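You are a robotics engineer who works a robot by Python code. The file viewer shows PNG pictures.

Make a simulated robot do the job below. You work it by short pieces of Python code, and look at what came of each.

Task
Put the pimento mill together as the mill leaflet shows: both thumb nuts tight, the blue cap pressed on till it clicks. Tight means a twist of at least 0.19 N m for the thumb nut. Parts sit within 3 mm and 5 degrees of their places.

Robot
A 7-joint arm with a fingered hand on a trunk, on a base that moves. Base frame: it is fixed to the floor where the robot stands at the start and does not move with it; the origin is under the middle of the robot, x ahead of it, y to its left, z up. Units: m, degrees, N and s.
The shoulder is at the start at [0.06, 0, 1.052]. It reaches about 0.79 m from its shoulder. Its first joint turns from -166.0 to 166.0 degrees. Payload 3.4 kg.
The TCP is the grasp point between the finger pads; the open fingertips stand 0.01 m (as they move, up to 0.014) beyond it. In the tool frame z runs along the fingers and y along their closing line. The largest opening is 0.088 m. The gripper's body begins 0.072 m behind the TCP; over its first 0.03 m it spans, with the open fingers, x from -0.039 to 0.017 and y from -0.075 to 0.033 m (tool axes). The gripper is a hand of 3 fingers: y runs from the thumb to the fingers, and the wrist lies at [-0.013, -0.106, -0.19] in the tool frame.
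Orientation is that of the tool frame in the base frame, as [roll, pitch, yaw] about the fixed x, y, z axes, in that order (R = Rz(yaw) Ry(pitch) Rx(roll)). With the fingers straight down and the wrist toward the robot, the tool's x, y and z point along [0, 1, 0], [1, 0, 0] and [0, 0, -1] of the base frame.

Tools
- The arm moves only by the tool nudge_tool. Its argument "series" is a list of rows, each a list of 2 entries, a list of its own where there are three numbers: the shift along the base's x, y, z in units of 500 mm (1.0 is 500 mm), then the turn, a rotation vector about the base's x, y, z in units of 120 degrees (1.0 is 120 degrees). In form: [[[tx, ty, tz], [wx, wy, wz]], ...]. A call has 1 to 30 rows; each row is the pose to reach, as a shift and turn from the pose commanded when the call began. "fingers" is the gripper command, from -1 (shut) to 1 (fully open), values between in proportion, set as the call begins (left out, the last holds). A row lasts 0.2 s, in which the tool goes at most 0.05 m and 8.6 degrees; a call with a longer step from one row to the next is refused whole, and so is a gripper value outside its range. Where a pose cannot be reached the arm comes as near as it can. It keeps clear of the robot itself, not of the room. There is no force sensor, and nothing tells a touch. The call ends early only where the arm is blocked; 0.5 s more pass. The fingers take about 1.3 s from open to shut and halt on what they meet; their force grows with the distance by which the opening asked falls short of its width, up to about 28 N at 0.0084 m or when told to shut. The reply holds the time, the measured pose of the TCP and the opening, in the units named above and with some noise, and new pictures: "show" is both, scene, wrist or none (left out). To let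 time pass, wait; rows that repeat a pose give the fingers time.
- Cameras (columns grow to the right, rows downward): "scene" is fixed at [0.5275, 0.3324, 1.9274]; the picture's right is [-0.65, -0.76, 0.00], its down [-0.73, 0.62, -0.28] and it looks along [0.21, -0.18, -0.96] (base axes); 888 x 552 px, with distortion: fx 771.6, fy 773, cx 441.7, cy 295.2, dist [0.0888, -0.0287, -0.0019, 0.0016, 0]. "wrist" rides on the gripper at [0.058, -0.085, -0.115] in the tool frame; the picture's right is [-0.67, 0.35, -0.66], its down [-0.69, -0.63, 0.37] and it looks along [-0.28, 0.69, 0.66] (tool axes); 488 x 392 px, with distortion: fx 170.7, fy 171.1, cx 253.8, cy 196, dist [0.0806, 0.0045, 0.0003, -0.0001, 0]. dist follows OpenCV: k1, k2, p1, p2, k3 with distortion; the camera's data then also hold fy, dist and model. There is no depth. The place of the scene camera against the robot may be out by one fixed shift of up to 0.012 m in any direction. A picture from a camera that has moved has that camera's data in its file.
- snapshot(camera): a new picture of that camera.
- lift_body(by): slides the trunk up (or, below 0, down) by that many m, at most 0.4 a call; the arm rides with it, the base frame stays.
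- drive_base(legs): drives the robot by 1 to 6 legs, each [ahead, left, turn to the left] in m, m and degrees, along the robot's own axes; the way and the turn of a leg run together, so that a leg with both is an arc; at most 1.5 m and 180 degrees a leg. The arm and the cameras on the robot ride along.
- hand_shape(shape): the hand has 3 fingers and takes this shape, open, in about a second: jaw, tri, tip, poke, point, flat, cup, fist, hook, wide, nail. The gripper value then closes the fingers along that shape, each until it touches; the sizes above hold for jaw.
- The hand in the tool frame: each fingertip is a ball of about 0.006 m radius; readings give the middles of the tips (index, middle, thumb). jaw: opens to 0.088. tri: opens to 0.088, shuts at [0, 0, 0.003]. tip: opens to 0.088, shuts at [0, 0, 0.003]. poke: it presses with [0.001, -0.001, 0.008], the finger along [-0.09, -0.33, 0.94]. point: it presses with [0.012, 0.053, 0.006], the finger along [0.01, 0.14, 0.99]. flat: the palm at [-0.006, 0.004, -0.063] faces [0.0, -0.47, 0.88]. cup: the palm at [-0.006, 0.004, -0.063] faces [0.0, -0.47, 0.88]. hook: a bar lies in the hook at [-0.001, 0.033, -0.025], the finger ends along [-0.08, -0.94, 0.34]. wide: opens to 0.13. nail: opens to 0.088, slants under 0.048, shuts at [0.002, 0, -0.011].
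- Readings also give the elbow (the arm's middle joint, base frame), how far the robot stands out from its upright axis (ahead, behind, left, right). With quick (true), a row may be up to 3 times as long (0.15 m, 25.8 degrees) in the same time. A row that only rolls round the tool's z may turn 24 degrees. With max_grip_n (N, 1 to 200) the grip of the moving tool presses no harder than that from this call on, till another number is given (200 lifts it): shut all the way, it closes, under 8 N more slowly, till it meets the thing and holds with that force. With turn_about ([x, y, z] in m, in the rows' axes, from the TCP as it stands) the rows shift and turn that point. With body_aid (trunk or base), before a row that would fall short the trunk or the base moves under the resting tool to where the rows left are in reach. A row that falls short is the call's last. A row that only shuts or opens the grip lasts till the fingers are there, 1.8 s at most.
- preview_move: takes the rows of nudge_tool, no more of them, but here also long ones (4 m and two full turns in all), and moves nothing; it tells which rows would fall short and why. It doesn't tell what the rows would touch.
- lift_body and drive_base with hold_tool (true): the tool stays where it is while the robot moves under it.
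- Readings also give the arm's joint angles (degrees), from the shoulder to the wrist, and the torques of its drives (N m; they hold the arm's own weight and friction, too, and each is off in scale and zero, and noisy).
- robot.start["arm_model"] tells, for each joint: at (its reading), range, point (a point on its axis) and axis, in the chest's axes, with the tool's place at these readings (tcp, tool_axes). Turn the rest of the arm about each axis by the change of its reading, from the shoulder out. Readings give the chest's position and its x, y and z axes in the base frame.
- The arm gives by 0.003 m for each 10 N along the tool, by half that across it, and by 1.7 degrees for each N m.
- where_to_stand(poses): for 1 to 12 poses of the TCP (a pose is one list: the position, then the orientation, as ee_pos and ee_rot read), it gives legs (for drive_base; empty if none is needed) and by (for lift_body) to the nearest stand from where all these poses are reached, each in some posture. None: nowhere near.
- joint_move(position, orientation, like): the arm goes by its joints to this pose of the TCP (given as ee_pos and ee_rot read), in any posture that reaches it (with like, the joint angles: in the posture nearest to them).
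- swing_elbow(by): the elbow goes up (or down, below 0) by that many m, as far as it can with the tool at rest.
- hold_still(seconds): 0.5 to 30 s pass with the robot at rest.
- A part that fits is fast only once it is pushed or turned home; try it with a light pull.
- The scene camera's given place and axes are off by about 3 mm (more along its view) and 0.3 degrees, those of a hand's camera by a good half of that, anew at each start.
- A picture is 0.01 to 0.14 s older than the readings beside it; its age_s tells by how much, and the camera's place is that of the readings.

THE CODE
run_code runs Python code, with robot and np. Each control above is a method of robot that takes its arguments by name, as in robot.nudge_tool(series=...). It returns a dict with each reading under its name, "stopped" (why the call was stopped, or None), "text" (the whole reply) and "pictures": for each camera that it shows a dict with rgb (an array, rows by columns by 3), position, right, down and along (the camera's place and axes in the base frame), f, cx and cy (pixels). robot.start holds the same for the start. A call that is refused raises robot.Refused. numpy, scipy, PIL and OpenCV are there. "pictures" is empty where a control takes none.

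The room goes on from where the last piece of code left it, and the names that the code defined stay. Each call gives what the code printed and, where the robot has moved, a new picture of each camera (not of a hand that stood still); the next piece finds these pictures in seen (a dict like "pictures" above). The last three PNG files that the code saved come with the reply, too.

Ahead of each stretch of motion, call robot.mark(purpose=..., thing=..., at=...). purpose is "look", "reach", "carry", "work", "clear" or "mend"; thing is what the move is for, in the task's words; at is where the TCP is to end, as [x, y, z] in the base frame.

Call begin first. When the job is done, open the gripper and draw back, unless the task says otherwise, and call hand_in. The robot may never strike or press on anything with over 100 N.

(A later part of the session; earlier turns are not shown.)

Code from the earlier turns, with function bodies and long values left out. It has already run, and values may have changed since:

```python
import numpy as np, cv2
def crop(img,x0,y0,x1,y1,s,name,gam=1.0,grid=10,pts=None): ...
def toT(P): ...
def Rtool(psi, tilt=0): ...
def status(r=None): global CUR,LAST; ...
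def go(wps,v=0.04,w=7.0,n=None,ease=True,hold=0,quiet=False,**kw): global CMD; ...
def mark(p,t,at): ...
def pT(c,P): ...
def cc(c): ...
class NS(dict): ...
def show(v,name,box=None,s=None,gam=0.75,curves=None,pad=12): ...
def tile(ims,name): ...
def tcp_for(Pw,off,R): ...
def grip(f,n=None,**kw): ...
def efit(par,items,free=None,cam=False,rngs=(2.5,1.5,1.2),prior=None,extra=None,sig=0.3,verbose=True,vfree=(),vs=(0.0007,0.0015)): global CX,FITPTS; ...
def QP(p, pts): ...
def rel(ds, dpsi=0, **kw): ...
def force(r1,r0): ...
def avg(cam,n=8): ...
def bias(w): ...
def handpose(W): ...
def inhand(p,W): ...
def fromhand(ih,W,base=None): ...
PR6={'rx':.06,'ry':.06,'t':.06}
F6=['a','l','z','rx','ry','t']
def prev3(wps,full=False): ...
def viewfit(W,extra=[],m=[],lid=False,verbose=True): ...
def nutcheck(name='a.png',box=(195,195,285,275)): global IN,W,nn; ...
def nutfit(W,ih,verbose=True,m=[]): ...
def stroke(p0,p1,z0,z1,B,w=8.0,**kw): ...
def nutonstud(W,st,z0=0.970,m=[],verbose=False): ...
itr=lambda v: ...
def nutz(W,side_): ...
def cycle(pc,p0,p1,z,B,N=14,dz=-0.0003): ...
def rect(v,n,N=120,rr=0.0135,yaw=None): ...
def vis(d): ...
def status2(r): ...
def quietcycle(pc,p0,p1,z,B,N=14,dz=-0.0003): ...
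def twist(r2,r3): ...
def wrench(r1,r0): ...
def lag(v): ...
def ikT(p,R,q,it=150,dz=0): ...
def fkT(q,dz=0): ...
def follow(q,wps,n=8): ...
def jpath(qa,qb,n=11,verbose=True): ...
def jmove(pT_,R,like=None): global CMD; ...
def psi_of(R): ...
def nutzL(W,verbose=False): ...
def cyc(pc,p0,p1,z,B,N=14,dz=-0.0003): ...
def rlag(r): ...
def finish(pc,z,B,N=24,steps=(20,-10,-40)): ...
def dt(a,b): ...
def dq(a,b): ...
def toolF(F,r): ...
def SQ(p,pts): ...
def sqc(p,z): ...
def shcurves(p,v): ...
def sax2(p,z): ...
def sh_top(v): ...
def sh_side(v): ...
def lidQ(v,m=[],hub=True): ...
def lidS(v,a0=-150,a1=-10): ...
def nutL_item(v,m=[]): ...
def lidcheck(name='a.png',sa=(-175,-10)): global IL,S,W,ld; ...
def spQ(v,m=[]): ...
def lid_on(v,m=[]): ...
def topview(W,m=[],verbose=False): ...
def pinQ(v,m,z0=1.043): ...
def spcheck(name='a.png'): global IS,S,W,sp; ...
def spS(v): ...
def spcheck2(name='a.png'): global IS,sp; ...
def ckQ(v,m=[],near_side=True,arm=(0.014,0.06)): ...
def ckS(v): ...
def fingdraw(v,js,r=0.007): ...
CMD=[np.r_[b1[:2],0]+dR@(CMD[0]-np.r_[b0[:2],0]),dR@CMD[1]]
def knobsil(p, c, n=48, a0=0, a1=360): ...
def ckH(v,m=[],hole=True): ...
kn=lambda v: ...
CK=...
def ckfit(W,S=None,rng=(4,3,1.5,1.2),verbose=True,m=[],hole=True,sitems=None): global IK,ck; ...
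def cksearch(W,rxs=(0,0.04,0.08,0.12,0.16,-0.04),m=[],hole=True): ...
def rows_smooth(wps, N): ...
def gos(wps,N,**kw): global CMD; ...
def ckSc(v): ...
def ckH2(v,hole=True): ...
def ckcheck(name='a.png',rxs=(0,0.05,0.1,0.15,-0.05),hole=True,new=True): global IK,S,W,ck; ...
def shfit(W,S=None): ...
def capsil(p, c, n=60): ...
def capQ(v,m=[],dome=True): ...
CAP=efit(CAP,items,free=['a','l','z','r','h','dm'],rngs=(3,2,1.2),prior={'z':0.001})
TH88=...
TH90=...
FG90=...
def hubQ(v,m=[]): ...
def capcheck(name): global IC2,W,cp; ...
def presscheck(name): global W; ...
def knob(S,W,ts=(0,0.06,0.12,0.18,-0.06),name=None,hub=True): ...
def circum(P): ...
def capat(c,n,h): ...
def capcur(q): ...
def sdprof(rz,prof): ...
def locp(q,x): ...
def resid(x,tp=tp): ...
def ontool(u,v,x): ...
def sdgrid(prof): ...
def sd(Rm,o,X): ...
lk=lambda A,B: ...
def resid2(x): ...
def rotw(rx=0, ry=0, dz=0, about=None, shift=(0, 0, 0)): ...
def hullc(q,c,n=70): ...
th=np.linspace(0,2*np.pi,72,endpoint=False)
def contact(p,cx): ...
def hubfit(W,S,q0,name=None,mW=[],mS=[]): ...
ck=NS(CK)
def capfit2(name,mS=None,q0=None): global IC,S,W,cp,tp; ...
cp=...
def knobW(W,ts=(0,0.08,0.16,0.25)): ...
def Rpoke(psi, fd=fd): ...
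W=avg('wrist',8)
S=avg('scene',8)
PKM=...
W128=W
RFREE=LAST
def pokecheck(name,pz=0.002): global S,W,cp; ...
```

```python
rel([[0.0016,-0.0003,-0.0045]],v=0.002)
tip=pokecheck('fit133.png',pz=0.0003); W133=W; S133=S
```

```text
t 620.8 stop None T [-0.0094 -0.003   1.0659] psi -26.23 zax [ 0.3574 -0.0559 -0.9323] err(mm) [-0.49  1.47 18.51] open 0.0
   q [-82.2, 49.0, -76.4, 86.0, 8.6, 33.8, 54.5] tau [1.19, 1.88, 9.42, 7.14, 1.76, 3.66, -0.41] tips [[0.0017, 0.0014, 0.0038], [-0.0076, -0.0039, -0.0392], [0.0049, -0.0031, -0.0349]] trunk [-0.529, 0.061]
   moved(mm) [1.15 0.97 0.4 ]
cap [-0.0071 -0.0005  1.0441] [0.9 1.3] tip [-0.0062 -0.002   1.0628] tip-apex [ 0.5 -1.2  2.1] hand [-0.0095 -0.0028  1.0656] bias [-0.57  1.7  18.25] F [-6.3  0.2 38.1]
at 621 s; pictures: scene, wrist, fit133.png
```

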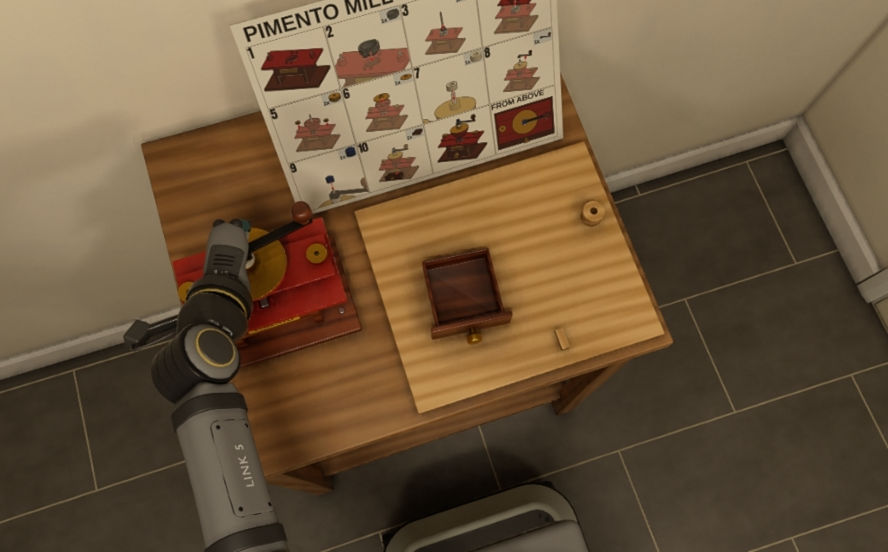

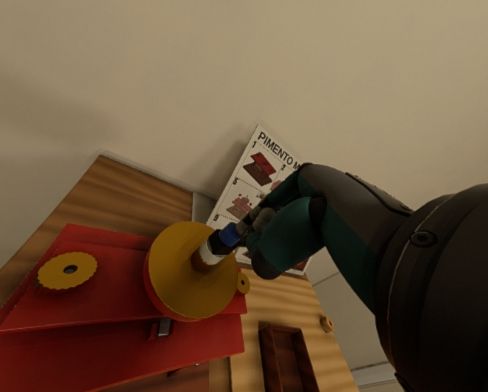

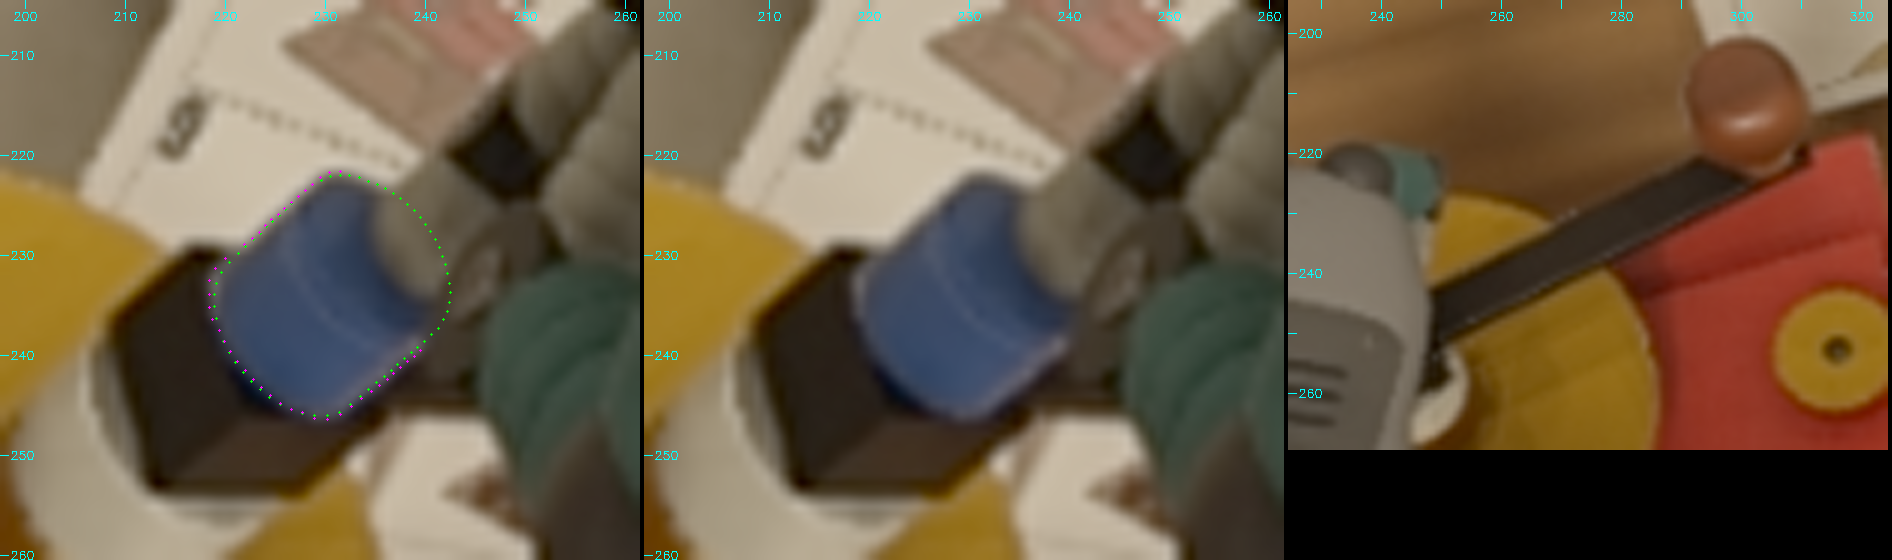

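```python
c_=toT(CMD[0])
mark('clear','blue cap',toT(W128['cmd'][0]))
go([(c_+[-0.0025,0,0.011],CMD[1]),(c_+[-0.0022,0,0.024],CMD[1]),(toT(W128['cmd'][0]),CMD[1])],v=0.01)
W=avg('wrist',12); S=avg('scene',12); W['mask']=[PKM]; W['d']=np.zeros(6); topview(W); W134,S134=W,S
mS=[np.array([(200,225),(239,225),(238.5,265),(200,265)],float)]
k0=NS(cp); k0.update(rx=0,ry=0)
cp=efit(k0,[(S,lambda p,c:hullc(p,c),{'mask':mS,'minG':2}),(W,lambda p,c:hullc(p,c),{'minG':2})],free=['a','l','z','rx','ry'],prior={'rx':0.04,'ry':0.04,'a':0.002,'l':0.002,'z':0.002},rngs=(3,2,1.2))
S['mask']=[np.array([(200,225),(250,225),(250,265),(200,265)],float)]
c0=NS(ck); c0.update(t=0.22,rx=0.04,l=-0.001,a=-0.0068)
ck=efit(c0,hubQ(W)[:4]+ckH2(W,False)[4:7]+ckSc(S),free=F6,prior={'a':0.002,'l':0.002,'z':0.0005,**PR6},rngs=(3,2,1.0)); print(np.degrees([ck.rx,ck.ry,ck.t]))
tile([crop(W128,180,230,250,285,10,None,0.55),crop(W,180,230,250,285,10,None,0.55),show(S,None,(225,195,325,270),5,0.65)],'fit134.png')
```

```text
t 622.5 stop None T [-0.0082 -0.0028  1.0963] psi -26.08 zax [ 0.3348 -0.062  -0.9403] err(mm) [ 1.99  1.24 -0.38] open 0.0
   q [-81.3, 45.7, -77.0, 81.5, 7.5, 39.7, 52.0] tau [-0.24, -9.06, -4.59, -4.21, -0.17, -0.44, 0.08] tips [[0.0023, -0.0004, 0.0026], [-0.0076, -0.0039, -0.0392], [0.0054, -0.0032, -0.0343]] trunk [-0.529, 0.061]
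cost 32.5 a=-0.0062(0.20) l=-0.0018(0.16) z=1.0425(0.23) rx=0.0479(18.11) ry=0.0204(18.77)
res 0:35/0.11/0.41 1:67/0.41/0.19
cost 17.3 a=-0.0063(0.24) l=-0.0024(0.17) z=1.0421(0.43) rx=0.0665(12.69) ry=0.0119(8.63) t=0.2206(6.45)
res 0:8/-0.09/0.04 1:8/-0.00/0.21 2:8/-0.09/0.17 3:8/-0.06/0.08 4:4/-0.04/0.06 5:12/-0.40/0.16 7:20/0.12/0.11 8:22/0.04/0.13 9:36/0.05/0.30
[ 3.8122  0.6799 12.6403]
at 623 s; pictures: scene, wrist, fit134.png
```

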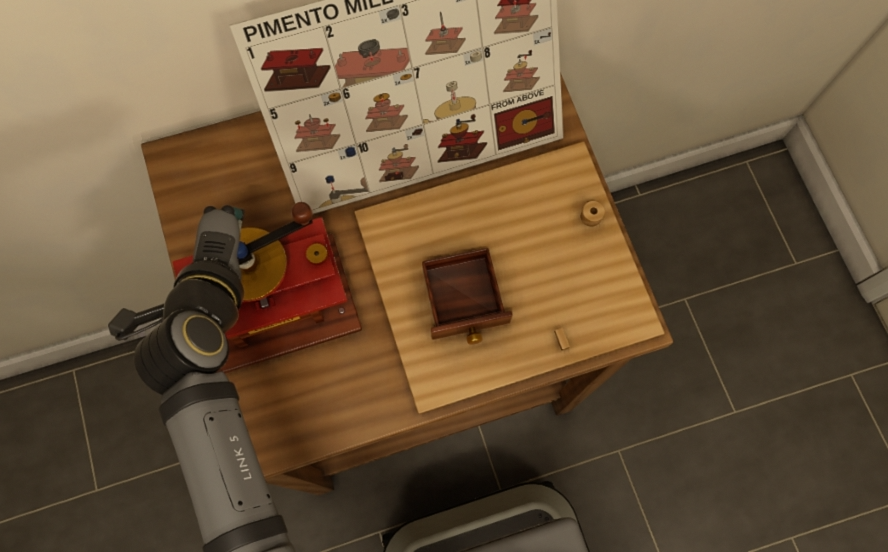

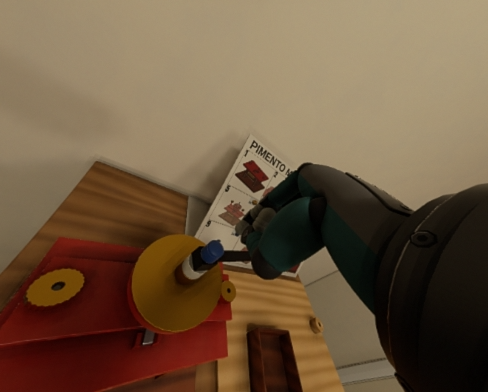

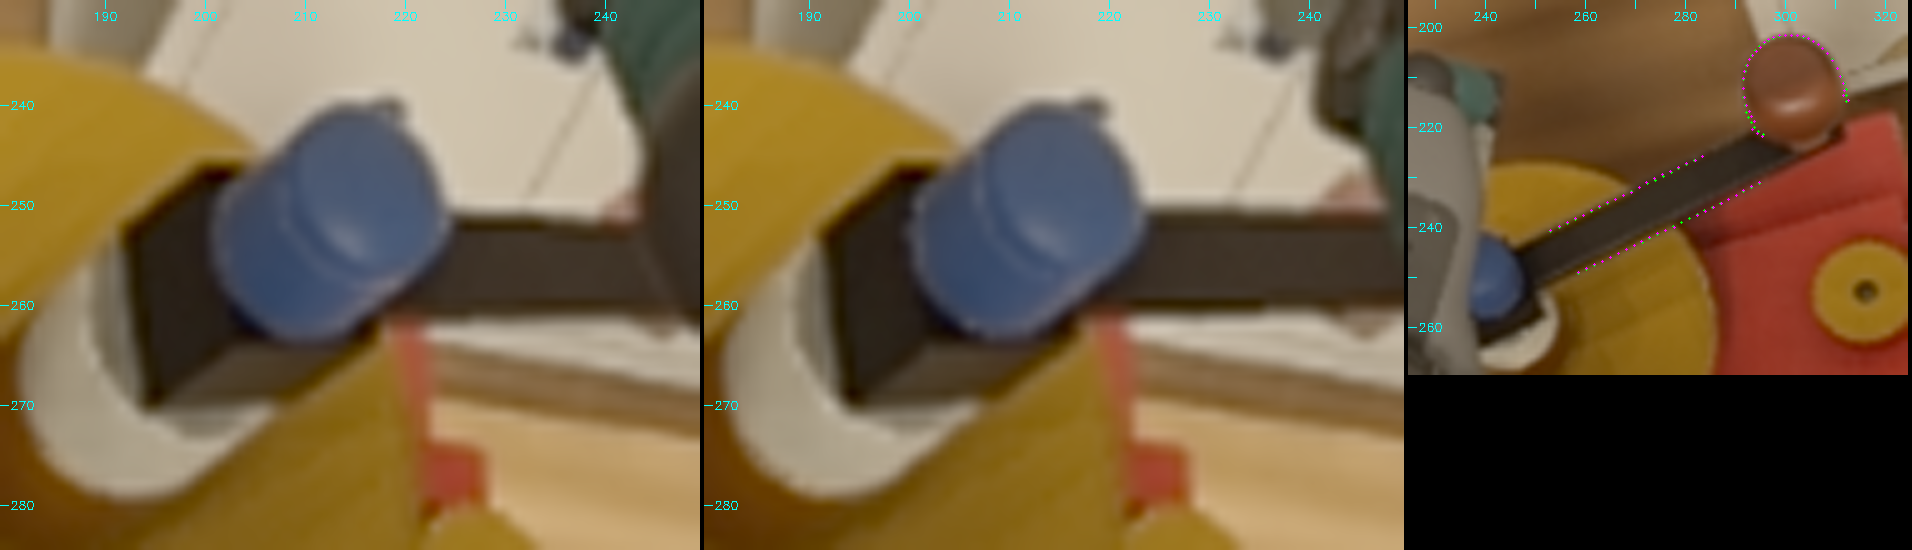

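```python
r=robot.hand_shape(shape='jaw'); status(r)
Rp=Rtool(8)
tg=tcp_for([-0.0066,-0.0012,1.0425+0.0078],[-0.0018,-0.0012,0.003],Rp)-np.array([0.0013,0.0018,-0.001])
mark('work','blue cap',tg)
path=[(tg+[0,0,0.022],Rp),(tg,Rp)]; print(tg,prev3(path))
go(path,v=0.01,w=5,fingers=-0.3,max_grip_n=5)
W=avg('wrist',8); W['mask']=[TH88]; W['d']=np.zeros(6); topview(W); W135=W
cp=efit(cp,capQ(W),free=['a','l','z'],prior={'a':0.001,'l':0.001,'z':0.0003},rngs=(2.5,1.2,1))
print(bias(W)*1e3,np.round(inhand(cp,W)[0]*1e3,2))
tile([show(W,None,(200,200,275,270),10,0.55),crop(W,200,200,275,270,10,None,0.55)],'fit135.png')
```

```text
t 623.4 stop None T [-0.0082 -0.0027  1.0959] psi -26.08 zax [ 0.3349 -0.0619 -0.9402] err(mm) [ 1.97  1.34 -0.78] open 0.0792
   q [-81.3, 45.8, -77.0, 81.6, 7.5, 39.6, 52.0] tau [-0.44, -8.68, -4.55, -4.19, -0.2, -0.42, 0.04] tips [[0.005, 0.0478, 0.0031], [-0.009, 0.0442, 0.0038], [-0.0004, -0.0477, 0.002]] trunk [-0.529, 0.061]
[-0.007  -0.0011  1.0543] every row is in reach
t 626.9 stop None T [-0.004  -0.0001  1.0539] psi 7.70 zax [-0.0013 -0.0041 -1.    ] err(mm) [ 2.94  0.96 -0.41] open 0.03
   q [-50.8, 33.6, -43.2, 73.4, 21.3, 44.6, 1.9] tau [-0.47, -11.19, -2.23, -5.01, -0.01, -0.48, 0.09] tips [[0.0053, 0.0206, 0.0044], [-0.0093, 0.0208, 0.0032], [-0.0003, -0.0213, 0.0026]] trunk [-0.529, 0.061]
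cost 15.4 a=-0.0065(0.22) l=-0.0010(0.14) z=1.0429(0.27)
res 0:19/-0.25/0.26 1:8/-0.43/0.15 2:8/0.12/0.22 3:12/0.05/0.56 4:20/-0.26/0.10
[ 1.9857  2.1139 -0.9796] [-1.82 -1.78 10.43]
at 627 s; pictures: scene, wrist, fit135.png
```

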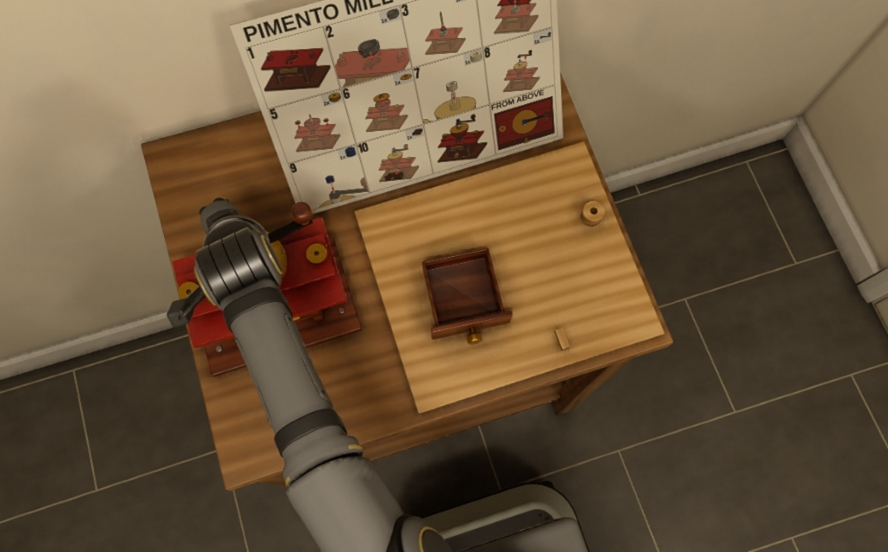

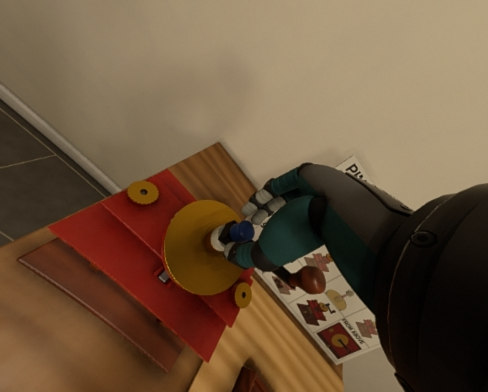

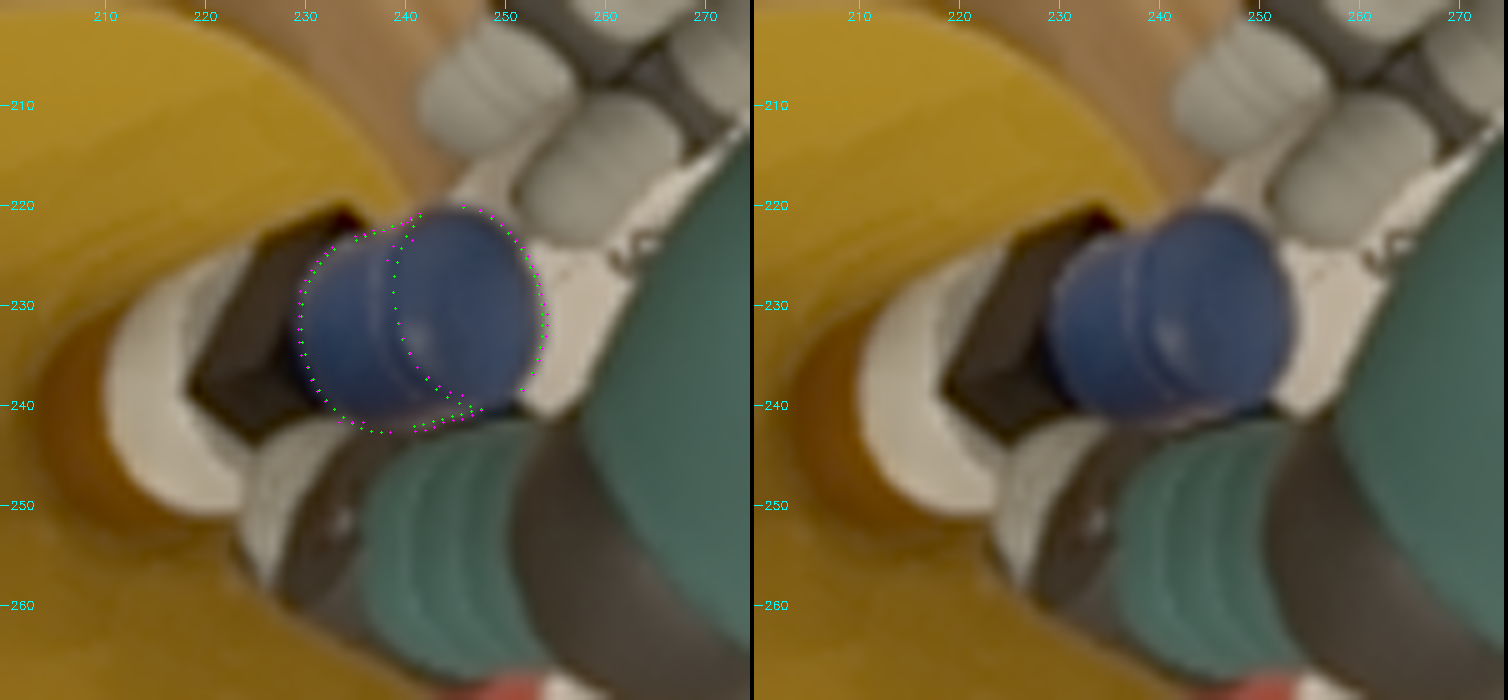

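```python
grip(-1,5); RFREE=LAST
W=avg('wrist',6); W['mask']=[TH90,FG90]; W['d']=np.zeros(6); topview(W); W['mask']=[TH90]; W136=W
cp=efit(cp,capQ(W),free=['a','l','z'],prior={'a':0.001,'l':0.001,'z':0.0003},rngs=(2.5,1.2,1)); IC=inhand(cp,W); print(np.round(IC[0]*1e3,2),bias(W)*1e3,knobW(W))
rel([[-0.0003,0,0.004]],v=0.002)
capcheck('fit137.png'); W137=W; print(knobW(W))
tile([crop(W136,195,200,275,270,11,None,0.5),crop(W,195,200,275,270,11,None,0.5)],'fit138.png')
```

```text
t 628.4 stop None T [-0.0044  0.0003  1.054 ] psi 7.69 zax [-0.0009 -0.0037 -1.    ] err(mm) [ 2.61  1.36 -0.29] open 0.0087
   q [-50.9, 33.6, -43.2, 73.4, 21.2, 44.5, 2.0] tau [0.14, -10.68, -2.42, -5.01, -0.13, -0.31, 0.05] tips [[0.006, 0.0078, 0.0039], [-0.0083, 0.01, 0.0033], [0.0004, -0.0148, 0.0031]] trunk [-0.529, 0.061]
cost 3.2 a=-0.0073(0.27) l=-0.0007(0.14) z=1.0429(0.28)
res 0:10/-0.13/0.16 2:7/-0.08/0.09 3:3/-0.27/0.70 4:16/-0.10/0.12
[-1.82 -2.07 10.48] [ 1.4662  2.4903 -0.8888] (65, array([-0.0073, -0.0017,  1.0422]), array([ 2.3,  0.2, 14. ]), np.float64(1.0718))
t 629.7 stop None T [-0.005   0.0004  1.0572] psi 7.73 zax [-0.0016 -0.0022 -1.    ] err(mm) [ 2.27  1.46 -1.12] open 0.0086
   q [-51.0, 33.4, -43.3, 73.2, 21.0, 44.9, 2.1] tau [-0.32, -12.31, -2.25, -6.32, 0.06, -0.64, 0.05] tips [[0.006, 0.0078, 0.0039], [-0.0093, 0.009, 0.0029], [0.0004, -0.0148, 0.0031]] trunk [-0.529, 0.061]
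   moved(mm) [-0.64  0.1   3.16]
cap [-0.0082 -0.0006  1.0455] in hand [-1.78 -2.87 10.34] hand [-0.0056  0.0016  1.0559] cmd [-0.0073 -0.0011  1.0583] bias [ 1.68  2.61 -2.43] F [ 0.4 -0.9 -3.2]
(62, array([-0.0085, -0.0001,  1.0419]), array([-0.6, -0. , -0.8]), np.float64(1.0758))
at 630 s; pictures: scene, wrist, fit137.png, fit138.png
```

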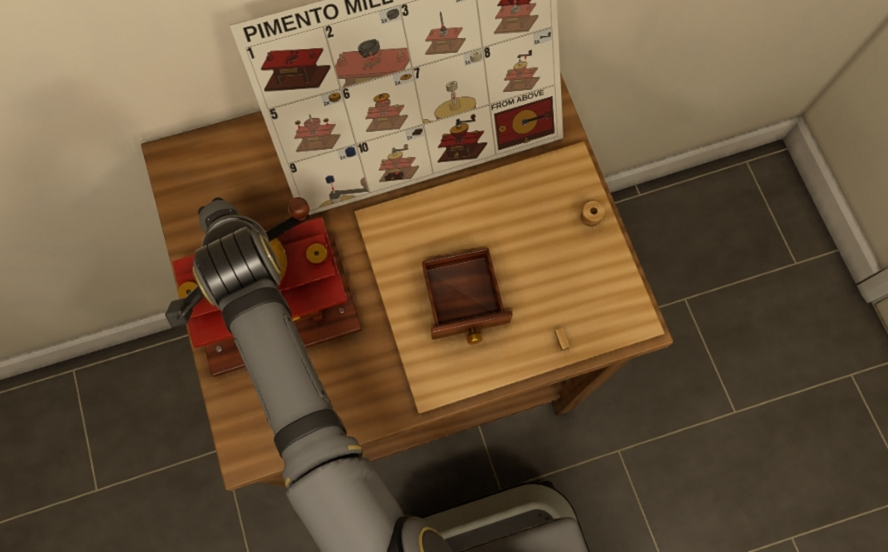

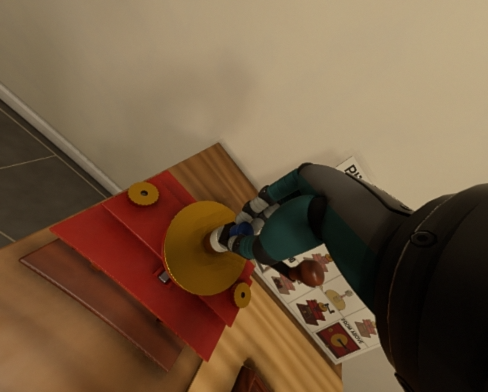

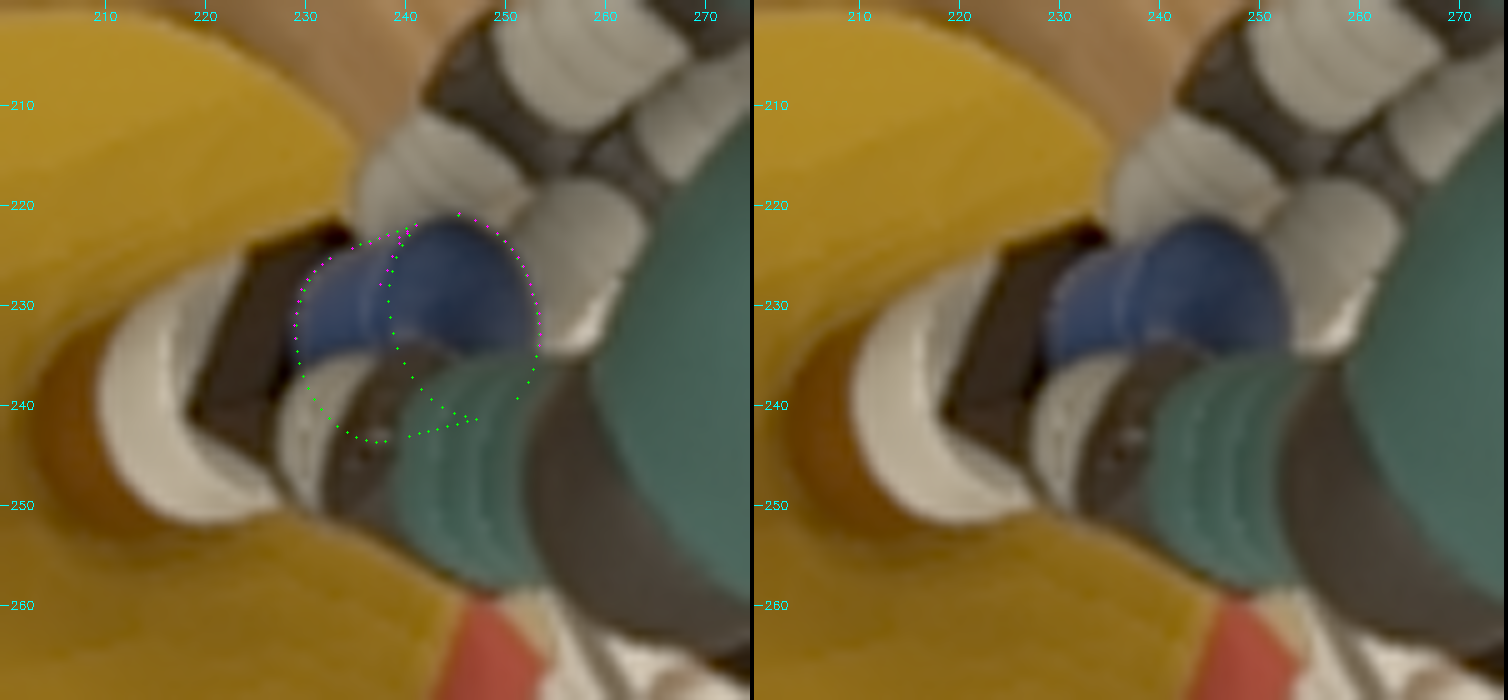

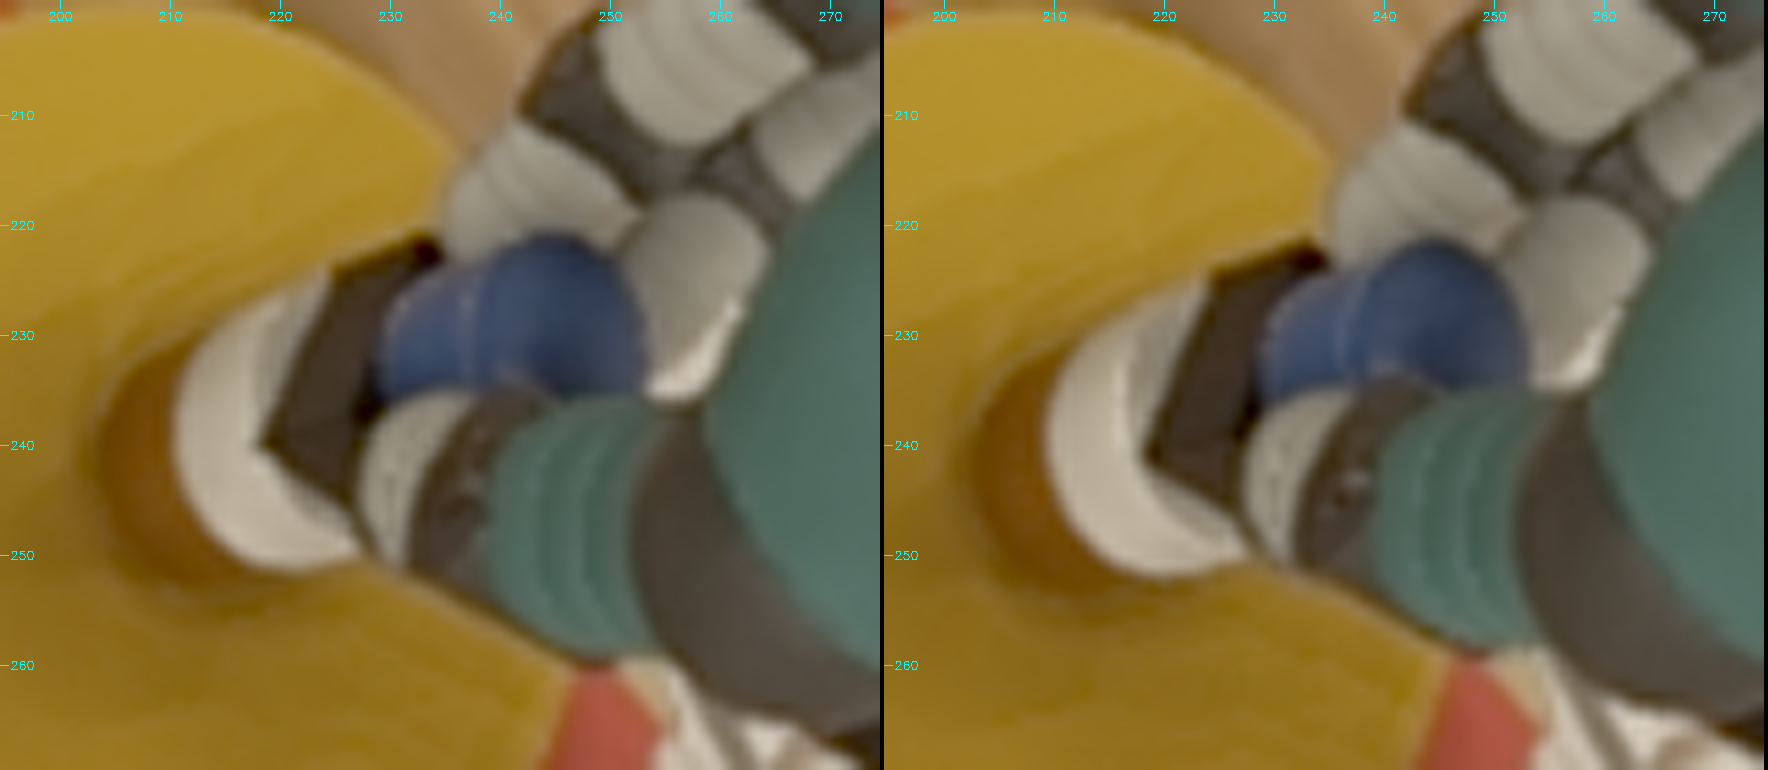

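```python
def ckfit2(name,z0,ts):
    global S
    S=avg('scene',8); S['mask']=[np.array([(200,200),(245,215),(270,240),(274,300),(200,300)],float)]
    W['mask']=[TH90,FG90,np.array([(228,215),(262,215),(262,240),(228,240)],float)]
    it=hubQ(W)[:3]+ckH2(W,False)[4:8]+ckSc(S); best=None
    for t_ in ts:
      for rx in (0.0,0.06):
        c0=NS(CK); c0.update(t=np.radians(t_),rx=rx,z=z0,a=-0.0072,l=-0.001,ry=0.0)
        q=efit(c0,it,free=F6,prior={'a':0.001,'l':0.001,'z':0.001,'rx':0.1,'ry':0.02,'t':0.1},rngs=(4,2,1.0),verbose=False)
        sc=sum(len(e) for v,mm,e in FITPTS)
        if best is None or sc>best[0]: best=(sc,q)
    q=efit(best[1],it,free=F6,prior={'a':0.001,'l':0.001,'z':0.001,'rx':0.1,'ry':0.02,'t':0.1},rngs=(1.5,1.0),verbose=False)
    print('crank',best[0],np.round([q.a,q.l,q.z],4),np.round(np.degrees([q.rx,q.ry,q.t]),1))
    if name: tile([show(W,None,(195,200,335,315),7,0.5),show(S,None,(220,190,330,275),8,0.7)],name)
    return q
ck=ckfit2(None,1.0445,(12,15,18,21))
dps=0.4-np.degrees(ck.t); print(dps)
def turncap(dps,shift):
    return rotw(0,0,dps,[-0.0018,-0.0022,0.003],shift)
w1=turncap(dps,(0.0006,0.0003,-0.001)); w2=turncap(dps,(0.0008,0.0005,-0.0042)); print(prev3([w1,w2]))
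gos([w1,w2],10)
W=avg('wrist',8); W['mask']=[TH90,FG90]; W['d']=np.zeros(6); topview(W); W139=W; print(bias(W)*1e3,force(LAST,RFREE)[0])
ck=ckfit2('fit139.png',1.0423,(-6,-3,0,3,6,9,12))
```

```text
crank 119 [-0.0064 -0.0024  1.0426] [ 2.7  0.3 16.7]
-16.308571179675546
every row is in reach
t 632.2 stop None T [-0.0036  0.0002  1.0532] psi -8.28 zax [-0.0014 -0.0057 -1.    ] err(mm) [ 2.4   1.39 -0.89] open 0.0092
   q [-57.2, 39.2, -51.7, 69.6, 15.9, 49.6, 23.3] tau [-0.22, -10.68, -2.99, -4.02, -0.21, 0.0, 0.05] tips [[0.0048, 0.0078, 0.004], [-0.0093, 0.009, 0.0029], [0.0004, -0.0148, 0.0031]] trunk [-0.529, 0.061]
[ 2.1847  1.6356 -0.4934] [ 3.0614  1.3304 -0.1095]
crank 110 [-0.0062 -0.0026  1.0417] [1.7 0.1 0.8]
at 632 s; pictures: scene, wrist, fit139.png
```

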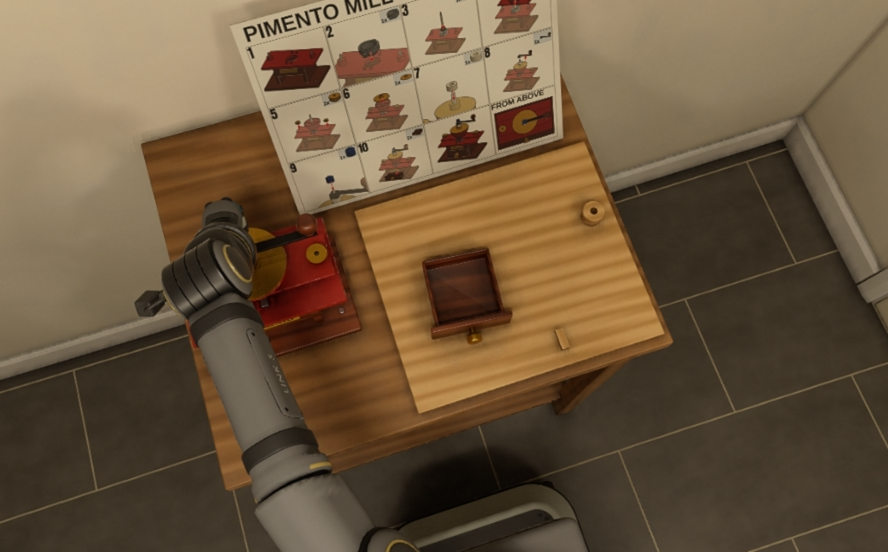

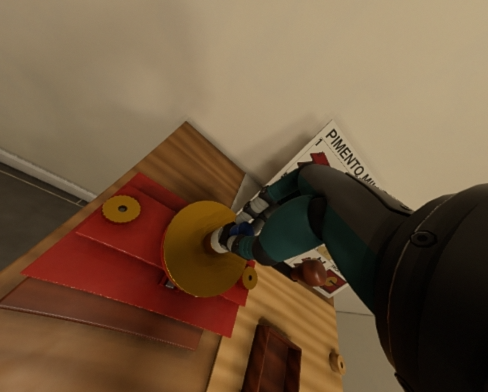

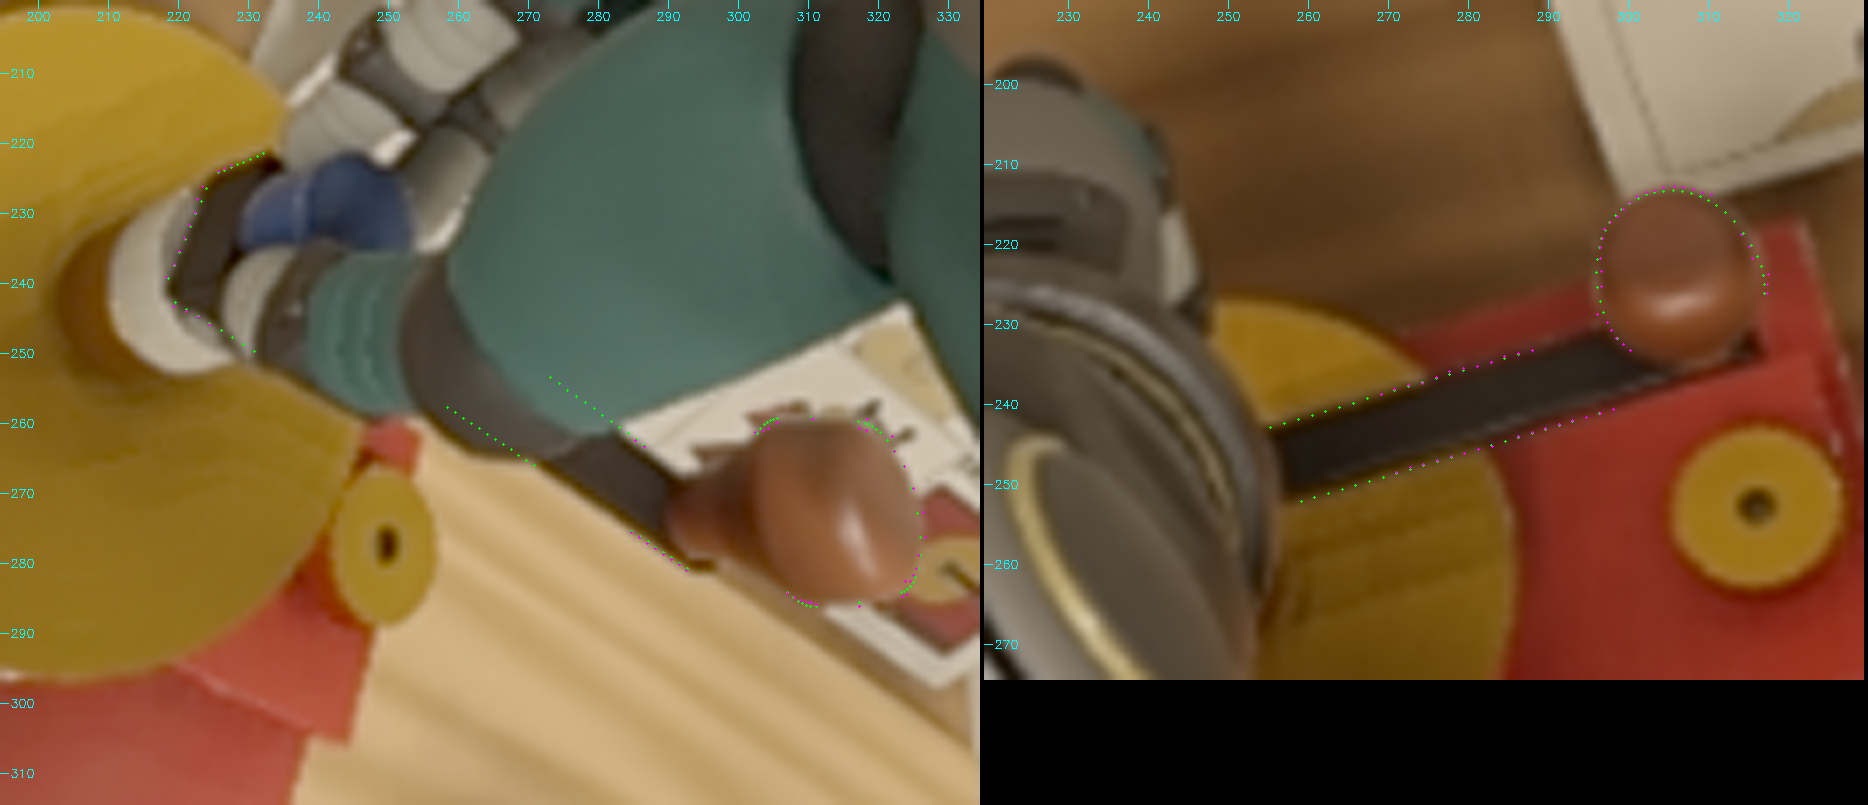

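```python
W['mask']=[TH90]
cp=efit(fromhand(IC,W,CAP),capQ(W),free=['a','l','z'],prior={'a':0.001,'l':0.001,'z':0.0003},rngs=(2.5,1.2,1)); IC=inhand(cp,W)
e_=np.array([(cp.a+ck.a)/2,(cp.l+ck.l)/2]); d_=np.array([-0.0073,0.0005])-e_; print(e_,d_)
rel([[d_[0],d_[1],0.0003]],v=0.002)
capcheck('fit140.png'); ck=ckfit2(None,1.0423,(-3,0,3))
```

```text
cost 5.1 a=-0.0067(0.24) l=-0.0011(0.18) z=1.0431(0.28)
res 0:12/0.01/0.15 2:8/0.02/0.20 3:9/-0.24/0.16 4:13/-0.13/0.35
[-0.0065 -0.0018] [-0.0008  0.0023]
t 632.9 stop None T [-0.0041  0.0008  1.0521] psi -8.36 zax [-0.0007 -0.0063 -1.    ] err(mm) [ 2.67 -0.38 -2.29] open 0.0091
   q [-57.5, 39.1, -51.8, 69.7, 15.7, 49.7, 23.5] tau [-1.14, -10.56, -2.35, -4.46, 0.07, -0.16, 0.08] tips [[0.0048, 0.0078, 0.004], [-0.0093, 0.009, 0.0029], [0.0004, -0.0148, 0.0031]] trunk [-0.529, 0.061]
   moved(mm) [-0.55  0.58 -1.11]
cap [-0.0083 -0.0001  1.0438] in hand [-2.07 -2.96  9.87] hand [-0.0051  0.0015  1.0537] cmd [-0.0068  0.0012  1.0544] bias [ 1.7   0.36 -0.71] F [ 2.6 -0.5  0.1]
crank 116 [-0.0065 -0.0021  1.0418] [1.6 1.9 1.7]
at 633 s; pictures: scene, wrist, fit140.png
```

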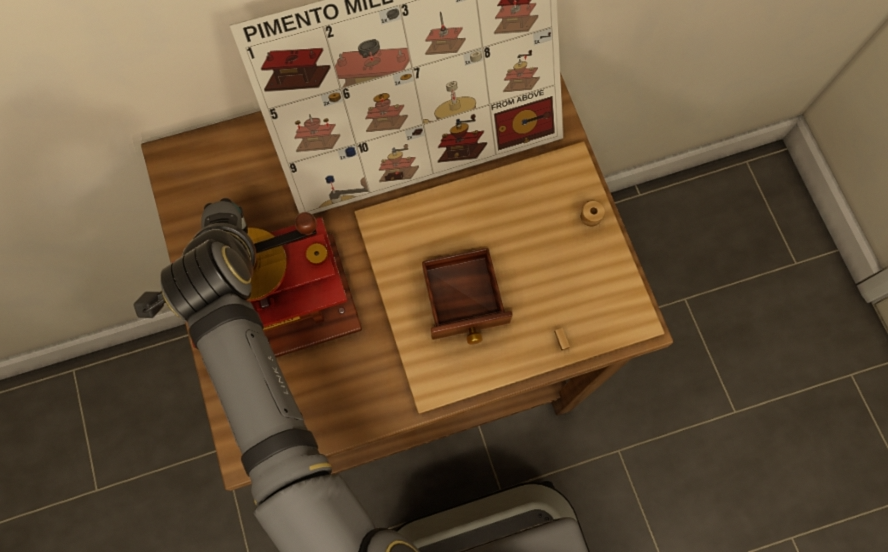

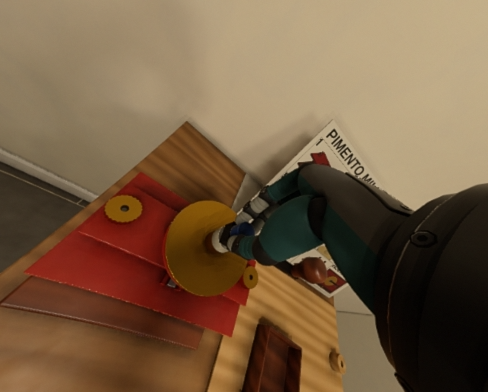

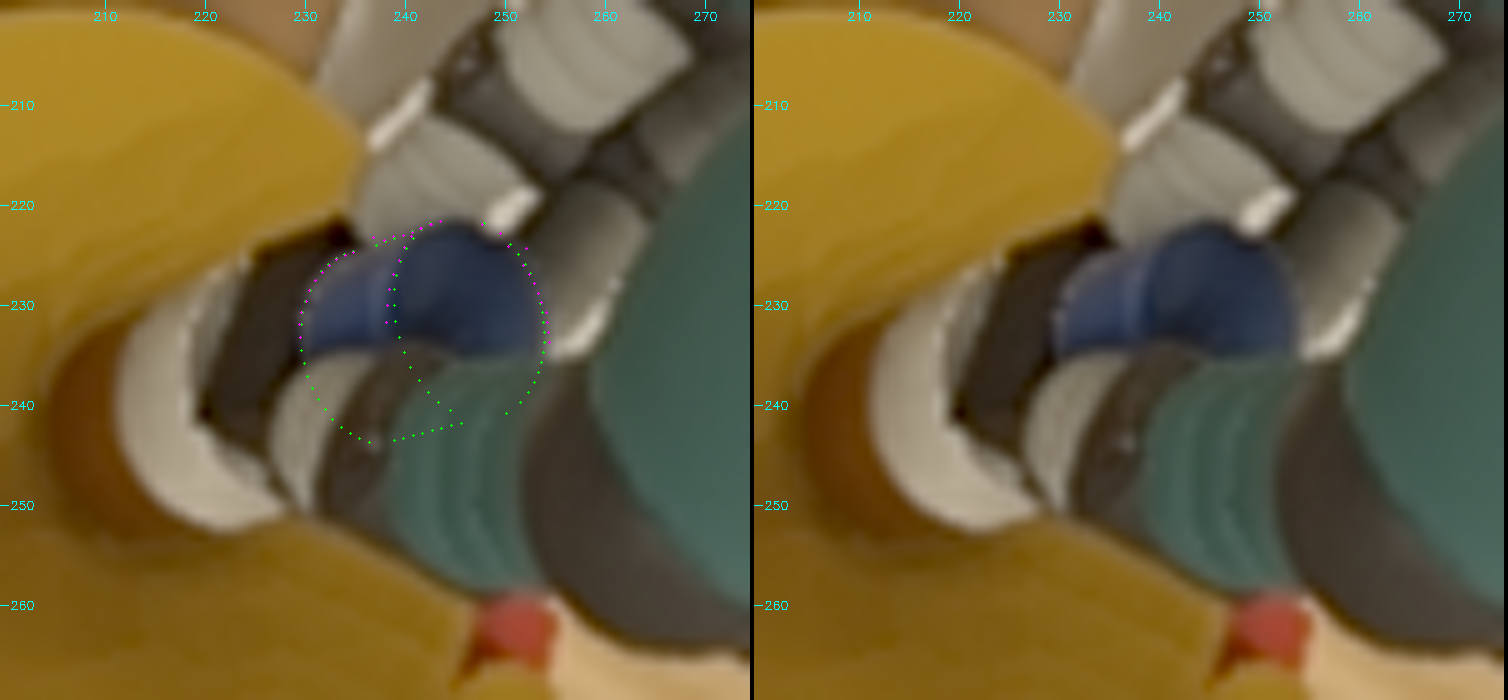

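```python
rel([[0,0.0013,0]],v=0.002)
mark('clear','blue cap',toT(CMD[0])+[0,0,0.04])
grip(-0.2)
W=avg('wrist',12); W['mask']=[TH88]; W['d']=np.zeros(6); topview(W); W141=W
k0=NS(CAP); k0.update(a=-0.0073,l=0.0,z=1.0428)
cp=efit(k0,capQ(W),free=['a','l','z'],prior={'a':0.001,'l':0.001,'z':0.0003},rngs=(2.5,1.2,1))
a0=show(W,None,(200,200,275,270),10,0.55)
ck=ckfit2(None,1.0423,(-3,0,3))
tile([a0,crop(W,200,200,275,270,10,None,0.55)],'fit141.png')
# mill front views for the drawer
for nm in ['W40','W53','W71','W72','W73','W50','W51','W52','W37']:
    v=globals()[nm]; print(nm,np.round(toT(np.array(v['position'])),3),np.round(pT(cc(v),np.array([[-0.056,0,0.87]]))[0]),np.round(pT(cc(v),np.array([[-0.14,-0.258,0.87]]))[0]),np.round(v.get('d',np.zeros(6))*1e3,1))
```

```text
t 633.4 stop None T [-0.0045  0.0024  1.0532] psi -8.28 zax [-0.0015 -0.0058 -1.    ] err(mm) [ 2.29 -0.05 -1.19] open 0.0091
   q [-57.5, 39.3, -51.8, 69.3, 15.7, 49.9, 23.7] tau [-0.7, -10.43, -2.07, -5.48, 0.22, -0.32, 0.13] tips [[0.0048, 0.0078, 0.004], [-0.0093, 0.009, 0.0029], [0.0004, -0.0148, 0.0031]] trunk [-0.529, 0.061]
   moved(mm) [-0.38  1.62  1.11]
t 634.8 stop None T [-0.0056  0.0038  1.0529] psi -8.17 zax [-0.0012 -0.0043 -1.    ] err(mm) [ 1.14  1.34 -1.47] open 0.0338
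   q [-57.6, 39.3, -51.8, 69.5, 15.7, 49.8, 23.7] tau [-0.22, -10.7, -2.71, -5.19, -0.1, -0.39, 0.05] tips [[0.0049, 0.0228, 0.0033], [-0.0104, 0.0231, 0.0033], [-0.0003, -0.0251, 0.0032]] trunk [-0.529, 0.061]
cost 14.9 a=-0.0079(0.19) l=-0.0005(0.18) z=1.0432(0.27)
res 0:18/-0.31/0.15 1:7/-0.34/0.16 2:7/0.11/0.28 3:11/0.44/0.47 4:20/-0.24/0.19
crank 112 [-0.0068 -0.0012  1.042 ] [2.  1.2 1.7]
W40 [-0.112 -0.092  1.098] [137. 192.] [-214. 1099.] [ 0.5 -0.3 -0.3  0.2  0.7  1.9]
W53 [-0.112  0.067  1.102] [145. 362.] [-47888. 180444.] [ 0.  -0.9 -0.7 -0.1 -0.2  0.3]
W71 [-0.126  0.085  1.195] [170. 250.] [273. 323.] [ 0.9  0.3 -0.1 -0.2 -1.2  1.1]
W72 [-0.292 -0.249  1.003] [  24. -108.] [215. 171.] [-0.7 -0.4 -0.4  0.7 -0.3 -0.7]
W73 [-0.292 -0.252  0.966] [   8. -201.] [233. 152.] [0. 0. 0. 0. 0. 0.]
W50 [-0.241 -0.399  1.08 ] [ -90. -190.] [ 79. 113.] [-0.7 -0.3  0.1  0.4 -0.1 -1. ]
W51 [-0.241 -0.397  0.998] [-223. -520.] [80. 36.] [-0.2 -0.5  0.4 -0.9  1.3  2. ]
W52 [-0.241 -0.396  0.978] [-288. -686.] [81.  5.] [-0.7  0.1  0.1  0.1  0.1  1. ]
W37 [-0.179 -0.089  1.008] [-97305. -10971.] [240. 162.] [0. 0. 0. 0. 0. 0.]
at 635 s; pictures: scene, wrist, fit141.png
```

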